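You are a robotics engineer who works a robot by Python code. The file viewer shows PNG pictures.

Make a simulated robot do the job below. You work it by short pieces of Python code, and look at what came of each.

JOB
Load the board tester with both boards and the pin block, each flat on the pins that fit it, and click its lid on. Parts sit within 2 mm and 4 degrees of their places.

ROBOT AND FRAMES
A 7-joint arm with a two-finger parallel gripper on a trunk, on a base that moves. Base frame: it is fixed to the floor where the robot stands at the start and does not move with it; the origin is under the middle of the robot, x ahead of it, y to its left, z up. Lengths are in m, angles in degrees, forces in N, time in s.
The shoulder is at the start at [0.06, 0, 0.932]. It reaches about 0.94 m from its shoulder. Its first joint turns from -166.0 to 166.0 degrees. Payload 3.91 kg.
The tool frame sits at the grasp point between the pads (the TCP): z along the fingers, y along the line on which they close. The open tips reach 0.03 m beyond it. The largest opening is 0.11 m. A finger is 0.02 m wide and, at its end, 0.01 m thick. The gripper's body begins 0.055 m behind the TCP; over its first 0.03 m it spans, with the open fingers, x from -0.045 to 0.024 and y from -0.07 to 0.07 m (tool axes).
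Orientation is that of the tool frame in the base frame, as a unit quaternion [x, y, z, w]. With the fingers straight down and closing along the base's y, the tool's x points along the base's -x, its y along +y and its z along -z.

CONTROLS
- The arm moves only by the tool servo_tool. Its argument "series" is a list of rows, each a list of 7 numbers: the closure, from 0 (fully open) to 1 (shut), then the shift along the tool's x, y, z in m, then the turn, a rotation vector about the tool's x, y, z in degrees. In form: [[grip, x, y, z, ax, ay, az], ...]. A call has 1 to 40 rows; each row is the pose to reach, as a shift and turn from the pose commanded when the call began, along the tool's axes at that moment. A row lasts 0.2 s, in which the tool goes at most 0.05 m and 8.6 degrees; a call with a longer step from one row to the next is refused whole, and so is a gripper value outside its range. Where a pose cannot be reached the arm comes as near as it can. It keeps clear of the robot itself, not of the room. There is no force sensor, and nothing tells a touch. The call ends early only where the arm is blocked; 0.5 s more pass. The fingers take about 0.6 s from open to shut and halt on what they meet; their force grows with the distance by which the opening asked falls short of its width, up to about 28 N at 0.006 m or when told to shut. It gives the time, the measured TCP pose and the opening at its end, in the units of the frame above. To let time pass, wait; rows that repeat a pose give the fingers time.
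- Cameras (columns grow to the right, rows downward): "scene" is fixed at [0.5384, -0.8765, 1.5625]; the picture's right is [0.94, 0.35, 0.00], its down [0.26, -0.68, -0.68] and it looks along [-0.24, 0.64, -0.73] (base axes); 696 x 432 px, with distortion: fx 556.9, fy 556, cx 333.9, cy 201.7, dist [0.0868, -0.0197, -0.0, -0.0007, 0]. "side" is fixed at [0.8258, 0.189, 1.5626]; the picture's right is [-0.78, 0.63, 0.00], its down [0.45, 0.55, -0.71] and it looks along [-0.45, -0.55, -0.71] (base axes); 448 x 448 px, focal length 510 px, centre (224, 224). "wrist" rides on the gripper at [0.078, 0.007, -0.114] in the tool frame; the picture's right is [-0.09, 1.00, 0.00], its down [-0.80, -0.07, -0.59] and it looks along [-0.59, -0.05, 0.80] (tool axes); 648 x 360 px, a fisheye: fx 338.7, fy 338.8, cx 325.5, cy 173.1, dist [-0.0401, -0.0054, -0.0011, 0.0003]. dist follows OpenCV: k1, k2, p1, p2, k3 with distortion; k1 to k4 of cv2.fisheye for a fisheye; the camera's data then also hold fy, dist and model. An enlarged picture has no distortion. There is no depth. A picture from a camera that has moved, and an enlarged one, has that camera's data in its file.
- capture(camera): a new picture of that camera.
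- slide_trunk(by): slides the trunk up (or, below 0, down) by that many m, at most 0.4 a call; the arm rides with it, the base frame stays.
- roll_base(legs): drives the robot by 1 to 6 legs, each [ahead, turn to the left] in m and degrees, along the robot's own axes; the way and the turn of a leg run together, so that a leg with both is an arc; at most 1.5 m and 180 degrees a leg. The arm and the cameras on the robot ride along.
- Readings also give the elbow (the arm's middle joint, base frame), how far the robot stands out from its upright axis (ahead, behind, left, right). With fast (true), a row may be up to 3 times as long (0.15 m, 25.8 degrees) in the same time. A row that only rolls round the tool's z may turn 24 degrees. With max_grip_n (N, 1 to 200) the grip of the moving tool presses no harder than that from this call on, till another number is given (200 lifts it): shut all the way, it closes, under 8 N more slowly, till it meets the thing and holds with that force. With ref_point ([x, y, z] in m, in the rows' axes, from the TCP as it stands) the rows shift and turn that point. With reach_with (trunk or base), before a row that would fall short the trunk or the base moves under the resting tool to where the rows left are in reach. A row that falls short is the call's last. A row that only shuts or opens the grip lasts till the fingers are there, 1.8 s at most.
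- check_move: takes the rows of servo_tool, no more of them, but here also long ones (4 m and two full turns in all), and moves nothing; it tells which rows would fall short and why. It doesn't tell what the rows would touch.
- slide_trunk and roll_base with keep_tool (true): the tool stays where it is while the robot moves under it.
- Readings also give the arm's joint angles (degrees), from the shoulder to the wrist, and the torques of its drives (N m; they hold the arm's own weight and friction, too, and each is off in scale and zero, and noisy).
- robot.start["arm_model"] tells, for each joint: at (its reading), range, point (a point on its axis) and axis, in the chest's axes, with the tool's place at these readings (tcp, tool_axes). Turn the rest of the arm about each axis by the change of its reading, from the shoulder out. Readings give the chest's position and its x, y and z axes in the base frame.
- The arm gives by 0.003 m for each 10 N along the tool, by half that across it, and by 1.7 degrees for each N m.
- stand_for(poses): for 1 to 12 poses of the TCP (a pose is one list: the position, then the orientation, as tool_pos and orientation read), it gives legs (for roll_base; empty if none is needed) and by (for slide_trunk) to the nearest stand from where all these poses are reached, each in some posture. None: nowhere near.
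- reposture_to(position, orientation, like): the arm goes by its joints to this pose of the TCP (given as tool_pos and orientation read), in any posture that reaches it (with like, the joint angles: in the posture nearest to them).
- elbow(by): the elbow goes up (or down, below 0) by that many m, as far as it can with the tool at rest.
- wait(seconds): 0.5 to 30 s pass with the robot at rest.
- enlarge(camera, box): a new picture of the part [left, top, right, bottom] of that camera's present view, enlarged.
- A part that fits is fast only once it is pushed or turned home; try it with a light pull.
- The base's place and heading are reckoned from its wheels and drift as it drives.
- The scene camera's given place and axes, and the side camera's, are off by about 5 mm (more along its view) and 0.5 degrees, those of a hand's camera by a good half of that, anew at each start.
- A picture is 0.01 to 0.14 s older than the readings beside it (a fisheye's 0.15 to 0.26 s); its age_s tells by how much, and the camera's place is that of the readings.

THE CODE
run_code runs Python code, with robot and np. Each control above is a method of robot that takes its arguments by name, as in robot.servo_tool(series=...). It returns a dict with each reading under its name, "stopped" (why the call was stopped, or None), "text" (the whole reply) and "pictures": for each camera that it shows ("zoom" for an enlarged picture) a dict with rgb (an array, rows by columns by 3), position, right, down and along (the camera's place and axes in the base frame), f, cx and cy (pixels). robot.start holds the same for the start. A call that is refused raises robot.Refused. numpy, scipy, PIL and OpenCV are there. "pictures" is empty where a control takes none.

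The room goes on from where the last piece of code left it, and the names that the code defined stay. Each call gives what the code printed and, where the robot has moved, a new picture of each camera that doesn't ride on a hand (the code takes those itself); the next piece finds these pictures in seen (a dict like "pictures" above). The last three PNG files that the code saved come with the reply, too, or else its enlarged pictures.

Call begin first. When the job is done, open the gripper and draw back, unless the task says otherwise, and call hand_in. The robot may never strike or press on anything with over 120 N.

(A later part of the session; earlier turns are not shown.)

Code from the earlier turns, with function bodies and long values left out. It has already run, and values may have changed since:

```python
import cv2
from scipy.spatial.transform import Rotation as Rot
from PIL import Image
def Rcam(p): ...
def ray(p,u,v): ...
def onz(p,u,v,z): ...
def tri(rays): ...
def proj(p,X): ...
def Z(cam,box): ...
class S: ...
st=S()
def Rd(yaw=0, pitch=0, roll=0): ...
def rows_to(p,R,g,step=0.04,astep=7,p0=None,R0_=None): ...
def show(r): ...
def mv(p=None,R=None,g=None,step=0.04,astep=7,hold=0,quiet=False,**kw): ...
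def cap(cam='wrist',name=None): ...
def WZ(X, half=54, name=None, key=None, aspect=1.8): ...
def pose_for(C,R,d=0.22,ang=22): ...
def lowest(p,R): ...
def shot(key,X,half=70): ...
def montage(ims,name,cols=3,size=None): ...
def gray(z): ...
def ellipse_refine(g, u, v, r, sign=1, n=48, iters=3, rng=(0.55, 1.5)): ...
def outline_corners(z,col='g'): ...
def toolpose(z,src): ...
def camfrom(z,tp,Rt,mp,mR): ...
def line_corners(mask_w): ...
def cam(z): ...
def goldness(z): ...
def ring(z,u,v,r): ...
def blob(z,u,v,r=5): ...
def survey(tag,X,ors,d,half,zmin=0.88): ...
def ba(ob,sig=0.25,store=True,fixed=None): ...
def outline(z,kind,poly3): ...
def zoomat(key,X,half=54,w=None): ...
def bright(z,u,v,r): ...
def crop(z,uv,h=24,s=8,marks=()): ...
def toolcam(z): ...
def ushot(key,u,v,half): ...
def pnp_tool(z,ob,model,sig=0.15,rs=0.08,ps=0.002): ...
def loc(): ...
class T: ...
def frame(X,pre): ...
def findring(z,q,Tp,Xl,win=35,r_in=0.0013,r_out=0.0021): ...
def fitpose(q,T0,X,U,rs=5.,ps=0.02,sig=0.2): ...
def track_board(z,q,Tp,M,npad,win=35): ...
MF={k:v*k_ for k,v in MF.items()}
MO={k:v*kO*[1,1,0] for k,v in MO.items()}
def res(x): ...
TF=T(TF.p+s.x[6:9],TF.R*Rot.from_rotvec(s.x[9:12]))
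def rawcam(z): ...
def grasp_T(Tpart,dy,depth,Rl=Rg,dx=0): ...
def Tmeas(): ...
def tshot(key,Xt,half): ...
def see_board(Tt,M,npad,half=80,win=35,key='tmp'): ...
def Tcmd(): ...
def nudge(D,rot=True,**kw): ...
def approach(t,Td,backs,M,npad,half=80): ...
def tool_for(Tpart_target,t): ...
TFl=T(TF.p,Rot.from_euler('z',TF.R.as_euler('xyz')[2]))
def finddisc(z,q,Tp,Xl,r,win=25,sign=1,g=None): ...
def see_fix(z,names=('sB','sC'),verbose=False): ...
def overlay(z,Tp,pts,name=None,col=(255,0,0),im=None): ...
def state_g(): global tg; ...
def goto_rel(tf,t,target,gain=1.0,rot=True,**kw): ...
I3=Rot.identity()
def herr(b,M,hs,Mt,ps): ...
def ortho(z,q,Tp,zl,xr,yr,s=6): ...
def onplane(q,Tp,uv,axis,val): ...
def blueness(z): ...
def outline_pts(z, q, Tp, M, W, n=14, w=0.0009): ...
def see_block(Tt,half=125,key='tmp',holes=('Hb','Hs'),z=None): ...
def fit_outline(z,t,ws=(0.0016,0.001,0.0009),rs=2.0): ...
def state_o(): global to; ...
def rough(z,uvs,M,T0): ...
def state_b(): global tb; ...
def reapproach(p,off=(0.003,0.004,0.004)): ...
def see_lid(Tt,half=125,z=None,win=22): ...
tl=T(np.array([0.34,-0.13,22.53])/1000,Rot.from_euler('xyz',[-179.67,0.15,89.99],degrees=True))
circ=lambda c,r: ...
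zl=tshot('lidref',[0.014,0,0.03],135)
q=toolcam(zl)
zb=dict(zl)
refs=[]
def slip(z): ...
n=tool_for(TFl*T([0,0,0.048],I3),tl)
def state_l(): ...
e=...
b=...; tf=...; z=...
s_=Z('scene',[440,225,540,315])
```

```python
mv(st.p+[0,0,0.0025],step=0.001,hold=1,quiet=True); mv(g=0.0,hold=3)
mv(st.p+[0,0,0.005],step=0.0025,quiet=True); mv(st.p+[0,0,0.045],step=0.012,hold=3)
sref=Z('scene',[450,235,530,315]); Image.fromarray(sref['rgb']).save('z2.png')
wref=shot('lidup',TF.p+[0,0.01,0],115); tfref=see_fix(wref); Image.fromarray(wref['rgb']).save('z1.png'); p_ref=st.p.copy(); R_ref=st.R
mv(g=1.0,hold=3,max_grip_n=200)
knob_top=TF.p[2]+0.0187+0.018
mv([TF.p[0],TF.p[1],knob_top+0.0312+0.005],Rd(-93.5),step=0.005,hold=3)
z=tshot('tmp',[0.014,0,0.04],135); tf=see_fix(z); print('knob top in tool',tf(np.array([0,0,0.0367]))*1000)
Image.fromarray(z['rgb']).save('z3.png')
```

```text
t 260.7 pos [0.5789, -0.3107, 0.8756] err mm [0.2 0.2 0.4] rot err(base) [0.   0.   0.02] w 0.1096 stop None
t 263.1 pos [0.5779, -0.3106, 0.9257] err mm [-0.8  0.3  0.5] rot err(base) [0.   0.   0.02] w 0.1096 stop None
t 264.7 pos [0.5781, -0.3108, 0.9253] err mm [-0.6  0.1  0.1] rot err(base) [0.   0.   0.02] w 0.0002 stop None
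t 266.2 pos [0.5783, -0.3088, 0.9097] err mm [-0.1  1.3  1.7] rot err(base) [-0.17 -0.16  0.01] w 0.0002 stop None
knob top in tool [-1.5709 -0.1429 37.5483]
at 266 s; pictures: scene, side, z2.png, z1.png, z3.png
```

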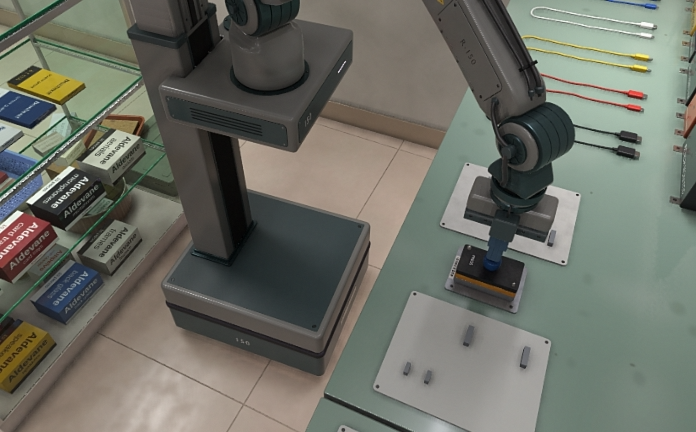

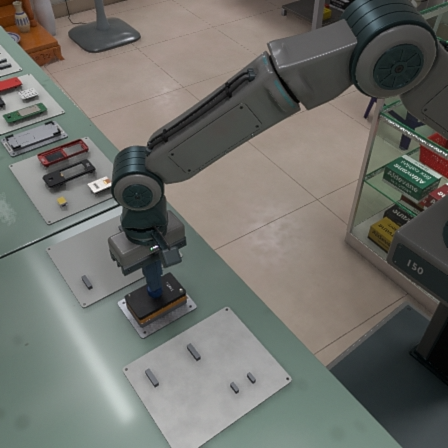

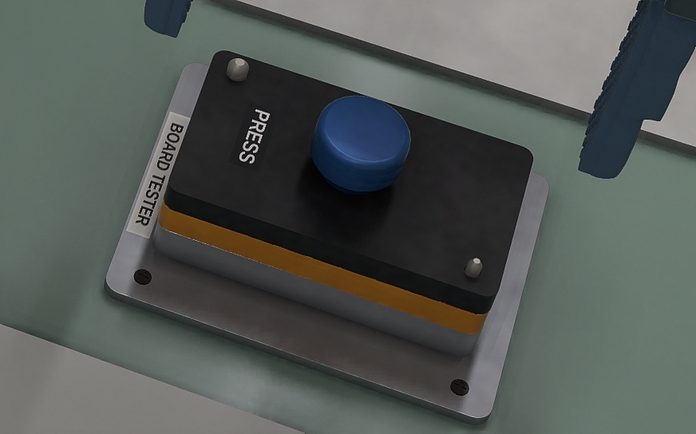

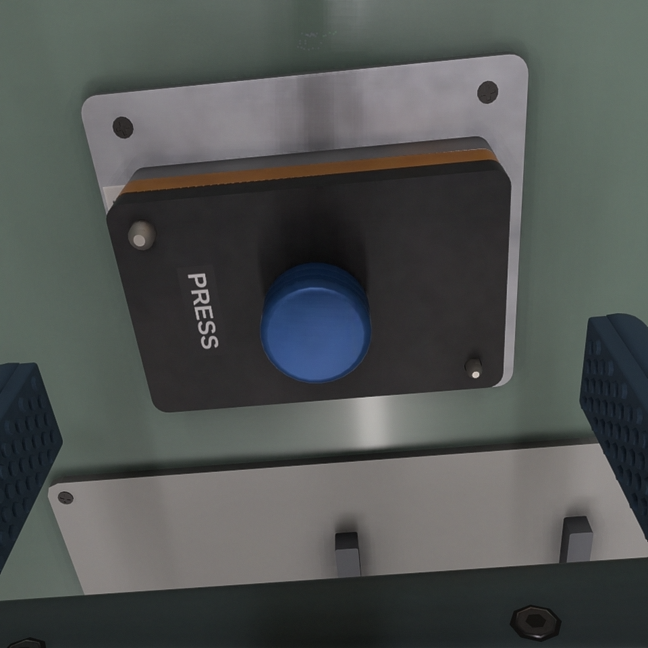

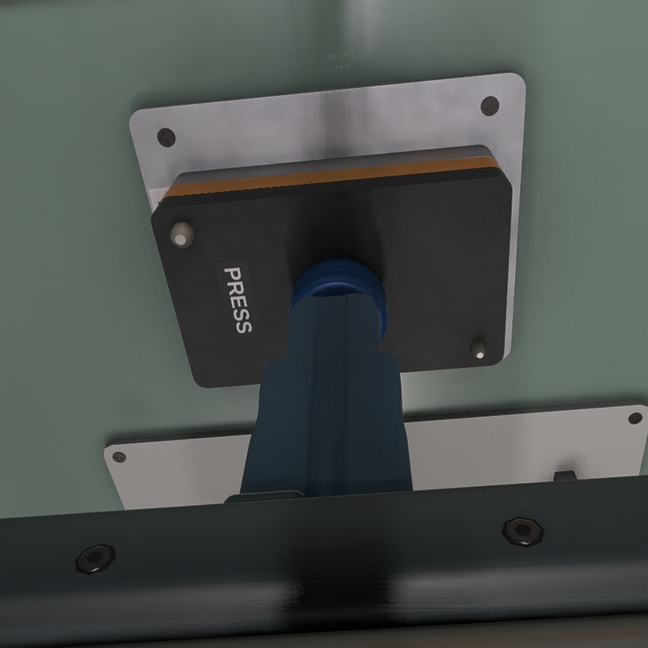

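```python
def shift(a,b_,box):
    x0,y0,x1,y1=box; tp=gray(a)[y0:y1,x0:x1].astype(np.float32); im=gray(b_)[y0-12:y1+12,x0-12:x1+12].astype(np.float32)
    m=cv2.matchTemplate(im,tp,cv2.TM_CCOEFF_NORMED); j,i=np.unravel_index(m.argmax(),m.shape)
    f=lambda l,c,r:0.5*(l-r)/(l-2*c+r)
    return np.array([i-12+f(*m[j,i-1:i+2]),j-12+f(*m[j-1:j+2,i])]).round(2)
ppm=(proj(sref,TF(np.array([-0.026,0,0.0177])))-proj(sref,TF(np.array([-0.026,0,0.0187]))))[0]; print('px per mm down',ppm)
def lidshift():
    s_=Z('scene',[450,235,530,315]); return shift(sref,s_,(228,102,280,172)),shift(sref,s_,(125,115,185,230)),s_
tq0=np.array(st.r['joint torques'])
mv(st.p+[0,-0.0008,-0.005],step=0.002,hold=2,quiet=True)
for i in range(9):
    mv(st.p+[0,0,-0.0015],step=0.0008,hold=2,quiet=True)
    z=tshot('tmp',[0.014,0,0.04],135); tf=see_fix(z); a_,c_,s_=lidshift()
    dq=np.array(st.r['joint torques'])-tq0
    print(round(st.p[2],4),st.r['tool_pos'],'knob in tool',(tf(np.array([0,0,0.0367]))*1000).round(2),'lid px',a_,'F~',round(dq[1]/0.58,1),dq[[1,3]].round(1))
    if st.r['stopped'] or dq[1]/0.58>32: break
Image.fromarray(s_['rgb']).save('z2.png')
```

```text
px per mm down [-0.6216  2.0727]
0.9015 [0.5775, -0.3102, 0.9033] knob in tool [ 0.16  0.75 32.02] lid px [-0.  0.] F~ 4.5 [2.6 1.5]
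0.9 [0.5775, -0.3102, 0.9033] knob in tool [ 0.15  0.74 32.03] lid px [-0.    0.01] F~ 6.3 [3.7 2. ]
0.8985 [0.5776, -0.3102, 0.9033] knob in tool [ 0.11  0.79 31.99] lid px [0. 0.] F~ 10.1 [5.8 2.3]
0.897 [0.5776, -0.3101, 0.9033] knob in tool [ 0.05  0.74 31.99] lid px [0. 0.] F~ 11.9 [6.9 3. ]
0.8955 [0.5776, -0.3101, 0.9033] knob in tool [ 0.07  0.73 31.97] lid px [0. 0.] F~ 14.0 [8.1 3.5]
0.894 [0.5776, -0.3101, 0.9033] knob in tool [ 0.08  0.92 31.97] lid px [-0.01  0.01] F~ 17.8 [10.3  5.1]
0.8925 [0.5776, -0.3101, 0.9033] knob in tool [ 0.07  0.8  31.96] lid px [0.   0.01] F~ 20.0 [11.6  5. ]
0.891 [0.5776, -0.3101, 0.9033] knob in tool [ 0.09  0.74 31.93] lid px [0.   0.01] F~ 23.8 [13.8  5.9]
0.8895 [0.5776, -0.3101, 0.9032] knob in tool [-0.05  0.87 32.05] lid px [0.   0.01] F~ 25.5 [14.8  6.3]
at 276 s; pictures: scene, side, z2.png
```

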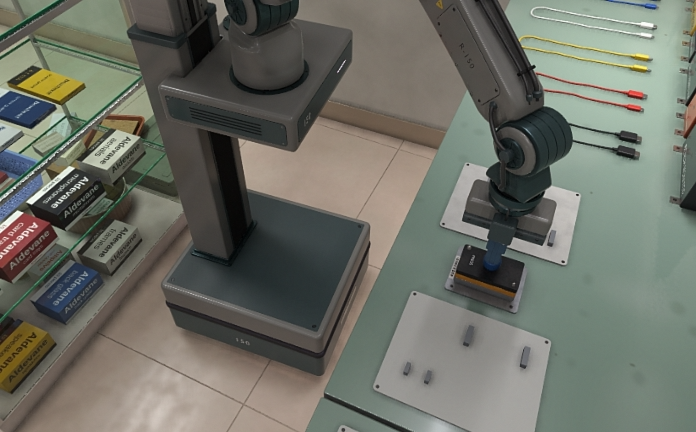

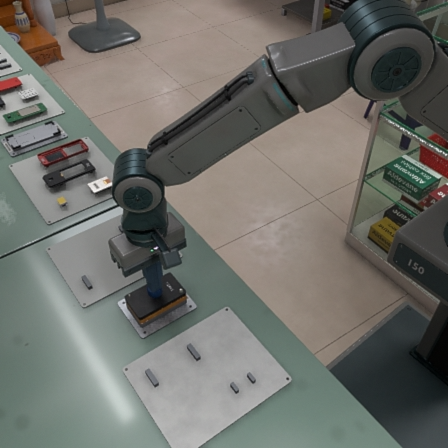

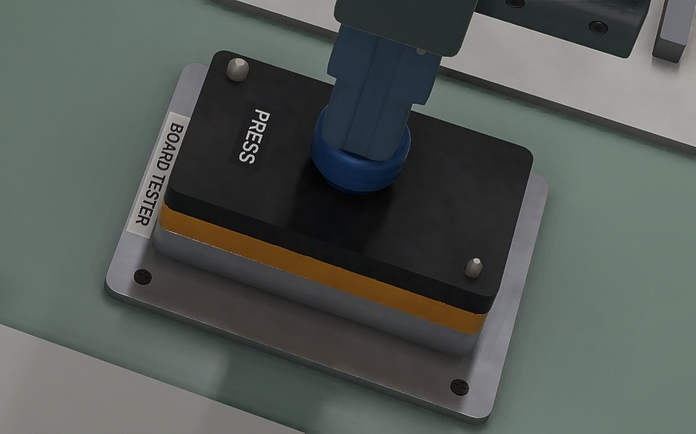

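```python
mv([st.p[0],st.p[1],0.912],step=0.003,hold=2)
mv(g=0.6,hold=3)
zg=0.9033-0.010
mv([TF.p[0],TF.p[1]-0.0005,zg],step=0.004,hold=3)
z=tshot('tmp',[0.014,0,0.04],135); tf=see_fix(z); k=tf(np.array([0,0,0.0367])); print('knob',k*1000)
nudge(T([k[0]*0.7,k[1]*0.7,0],I3),hold=3)
mv(g=1.0,hold=3,max_grip_n=7); mv(g=1.0,hold=2,max_grip_n=12)
tq0=np.array(st.r['joint torques']); print(lidshift()[0])
for i in range(4):
    mv(st.p+[0,0,0.001],hold=3,quiet=True)
    z=tshot('tmp',[0.014,0,0.04],135); tf=see_fix(z); a_,c_,s_=lidshift(); dq=np.array(st.r['joint torques'])-tq0
    print(round(st.p[2],4),st.r['tool_pos'],'knob in tool',(tf(np.array([0,0,0.0367]))*1000).round(2),'lid px',a_,'F~',round(dq[1]/0.58,1))
    if a_[1]<-1.5 or dq[1]/0.58<-5: break
Image.fromarray(s_['rgb']).save('z2.png')
```

```text
t 277.7 pos [0.5785, -0.3102, 0.9129] err mm [0.1 0.7 0.9] rot err(base) [-0.08 -0.08  0.01] w 0.0002 stop None
t 279.1 pos [0.5786, -0.3103, 0.9129] err mm [0.2 0.6 0.9] rot err(base) [-0.08 -0.08  0.01] w 0.044 stop None
t 280.8 pos [0.5781, -0.3092, 0.8942] err mm [-0.3  1.4  0.9] rot err(base) [-0.08 -0.08  0.01] w 0.044 stop None
knob [-0.3638 -0.3343 22.5622]
t 281.7 pos [0.5781, -0.3092, 0.8943] err mm [-0.1  1.6  1. ] rot err(base) [-0.08 -0.08  0.01] w 0.044 stop None
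t 284.1 pos [0.5779, -0.3093, 0.8939] err mm [-0.3  1.5  0.6] rot err(base) [0.   0.   0.01] w 0.0248 stop None
t 284.8 pos [0.5779, -0.3093, 0.8939] err mm [-0.3  1.5  0.6] rot err(base) [0.   0.   0.01] w 0.0242 stop None
[-0.01 -0.  ]
0.8943 [0.5779, -0.3093, 0.8939] knob in tool [-0.21 -0.1  22.17] lid px [-0.01 -0.01] F~ -2.4
0.8953 [0.5779, -0.3093, 0.8939] knob in tool [-0.23 -0.08 22.21] lid px [-0.02  0.  ] F~ -5.2
at 287 s; pictures: scene, side, z2.png
```

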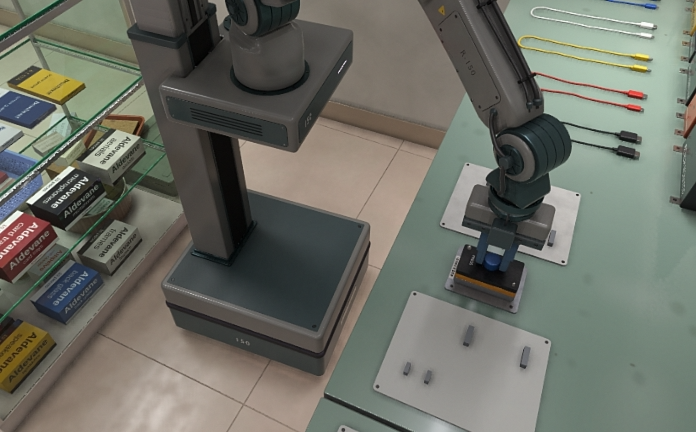

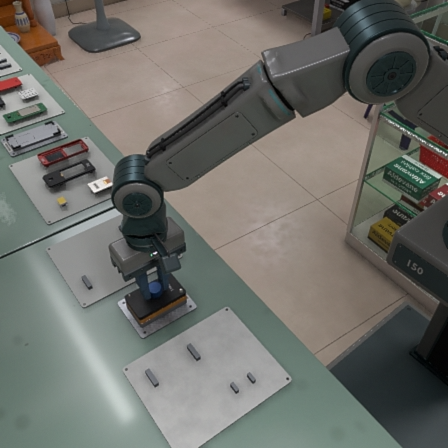

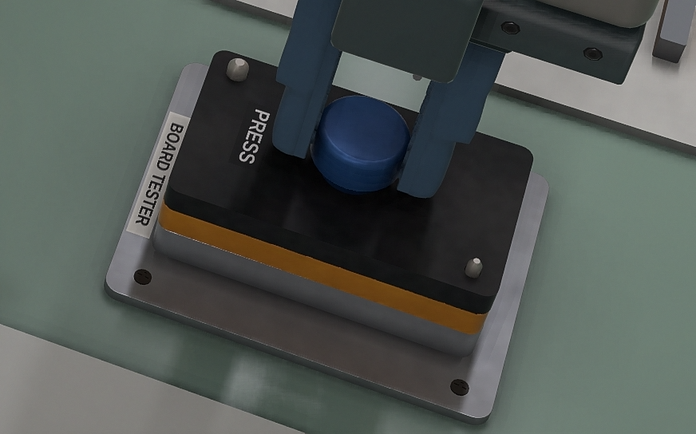

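```python
mv(st.p+[0,0,0.001],hold=4,quiet=True)
z=tshot('tmp',[0.014,0,0.04],135); tf=see_fix(z); a_,c_,s_=lidshift(); dq=np.array(st.r['joint torques'])-tq0
print(round(st.p[2],4),st.r['tool_pos'],'knob in tool',(tf(np.array([0,0,0.0367]))*1000).round(2),'lid px',a_,'F~',round(dq[1]/0.58,1),dq)
mv(st.p+[0,0,-0.003],step=0.001,hold=2); mv(g=0.5,hold=3)
mv(st.p+[0,0,0.04],step=0.01,hold=2); print(lidshift()[0])
mv(g=0.0,hold=2)
R=Rd(-3.5,-35); p=pose_for(TF.p+[0,0,0.012],R,d=0.25); print(p,lowest(p,R))
if lowest(p,R)<0.89: p[2]+=0.89-lowest(p,R)
mv([0.56,-0.31,0.96],Rd(-3.5)); print(robot.check_move(series=rows_to(p,R,0))['text'])
mv(p,R,hold=3); z=shot('fin',TF.p+[0,0,0.012],70); Image.fromarray((255*(z['rgb']/255.)**0.7).astype(np.uint8)).save('z1.png')
```

```text
0.8963 [0.5779, -0.3093, 0.8939] knob in tool [-0.32 -0.08 22.26] lid px [-0.01 -0.01] F~ -8.0 [-0.2  -4.65 -0.1  -1.41  0.01  0.4   0.03]
t 289.0 pos [0.5779, -0.3093, 0.8939] err mm [-0.3  1.5  0.6] rot err(base) [0.   0.   0.01] w 0.0242 stop None
t 290.2 pos [0.5779, -0.3094, 0.8937] err mm [-0.3  1.4  0.4] rot err(base) [0.   0.   0.01] w 0.0546 stop None
t 291.9 pos [0.5769, -0.311, 0.9338] err mm [-1.3 -0.2  0.5] rot err(base) [0.   0.   0.01] w 0.0546 stop None
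[0. 0.]
t 293.0 pos [0.577, -0.3112, 0.9335] err mm [-1.2 -0.4  0.2] rot err(base) [0.   0.   0.01] w 0.1096 stop None
[ 0.4982 -0.3052  0.9346] 0.9042551027905021
t 296.1 pos [0.5599, -0.3109, 0.9613] err mm [-0.1 -0.9  1.3] rot err(base) [-0.01 -0.23  0.18] w 0.1096 stop None
every row is in reach
t 297.7 pos [0.4971, -0.3034, 0.9358] err mm [-1.1  1.8  1.2] rot err(base) [0.02 0.09 0.02] w 0.1096 stop None
at 298 s; pictures: scene, side, z1.png
```

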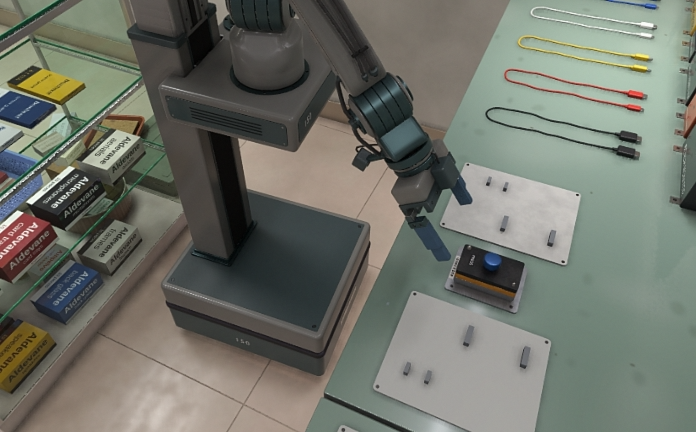

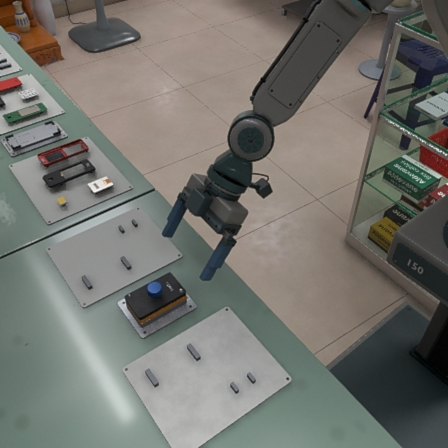

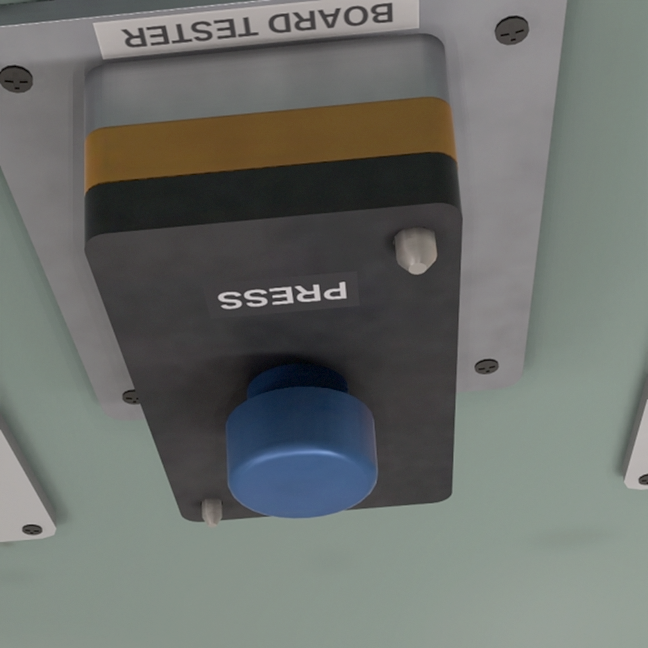

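```python
mv([0.46,-0.31,1.06],Rd(-3.5),step=0.025,hold=3); print(lidshift()[0])
s_=Z('scene',[370,150,600,420]); Image.fromarray(s_['rgb']).save('z2.png')
```

```text
t 299.6 pos [0.4607, -0.3107, 1.0634] err mm [ 0.7 -0.7  3.4] rot err(base) [ 0.23 -0.01  0.06] w 0.1096 stop None
[0. 0.]
at 300 s; pictures: scene, side, z2.png
```

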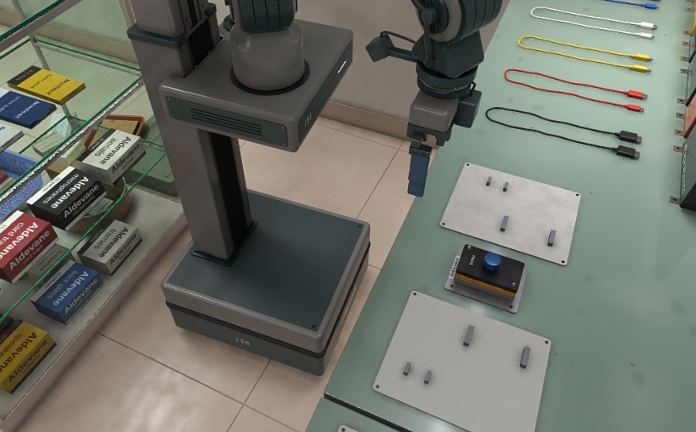

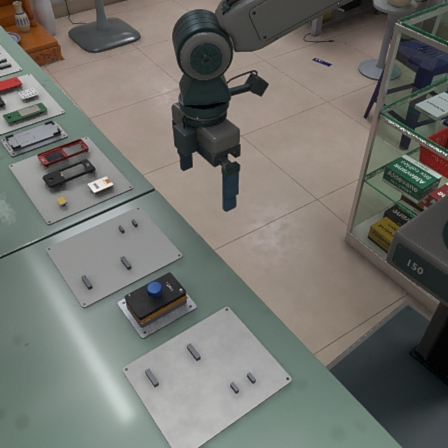

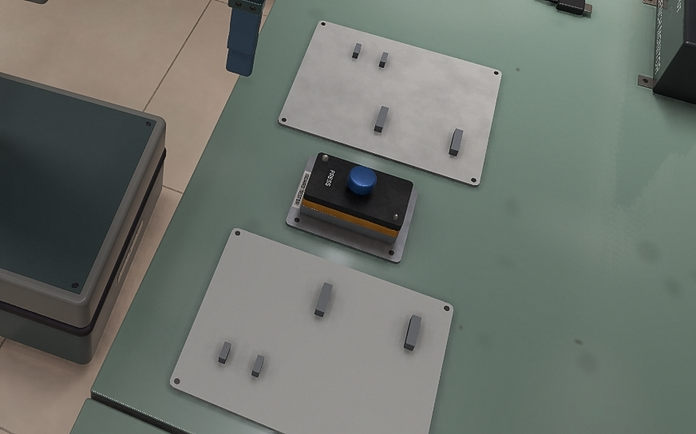

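Request:
hand_in()

```text
Handed in.
```

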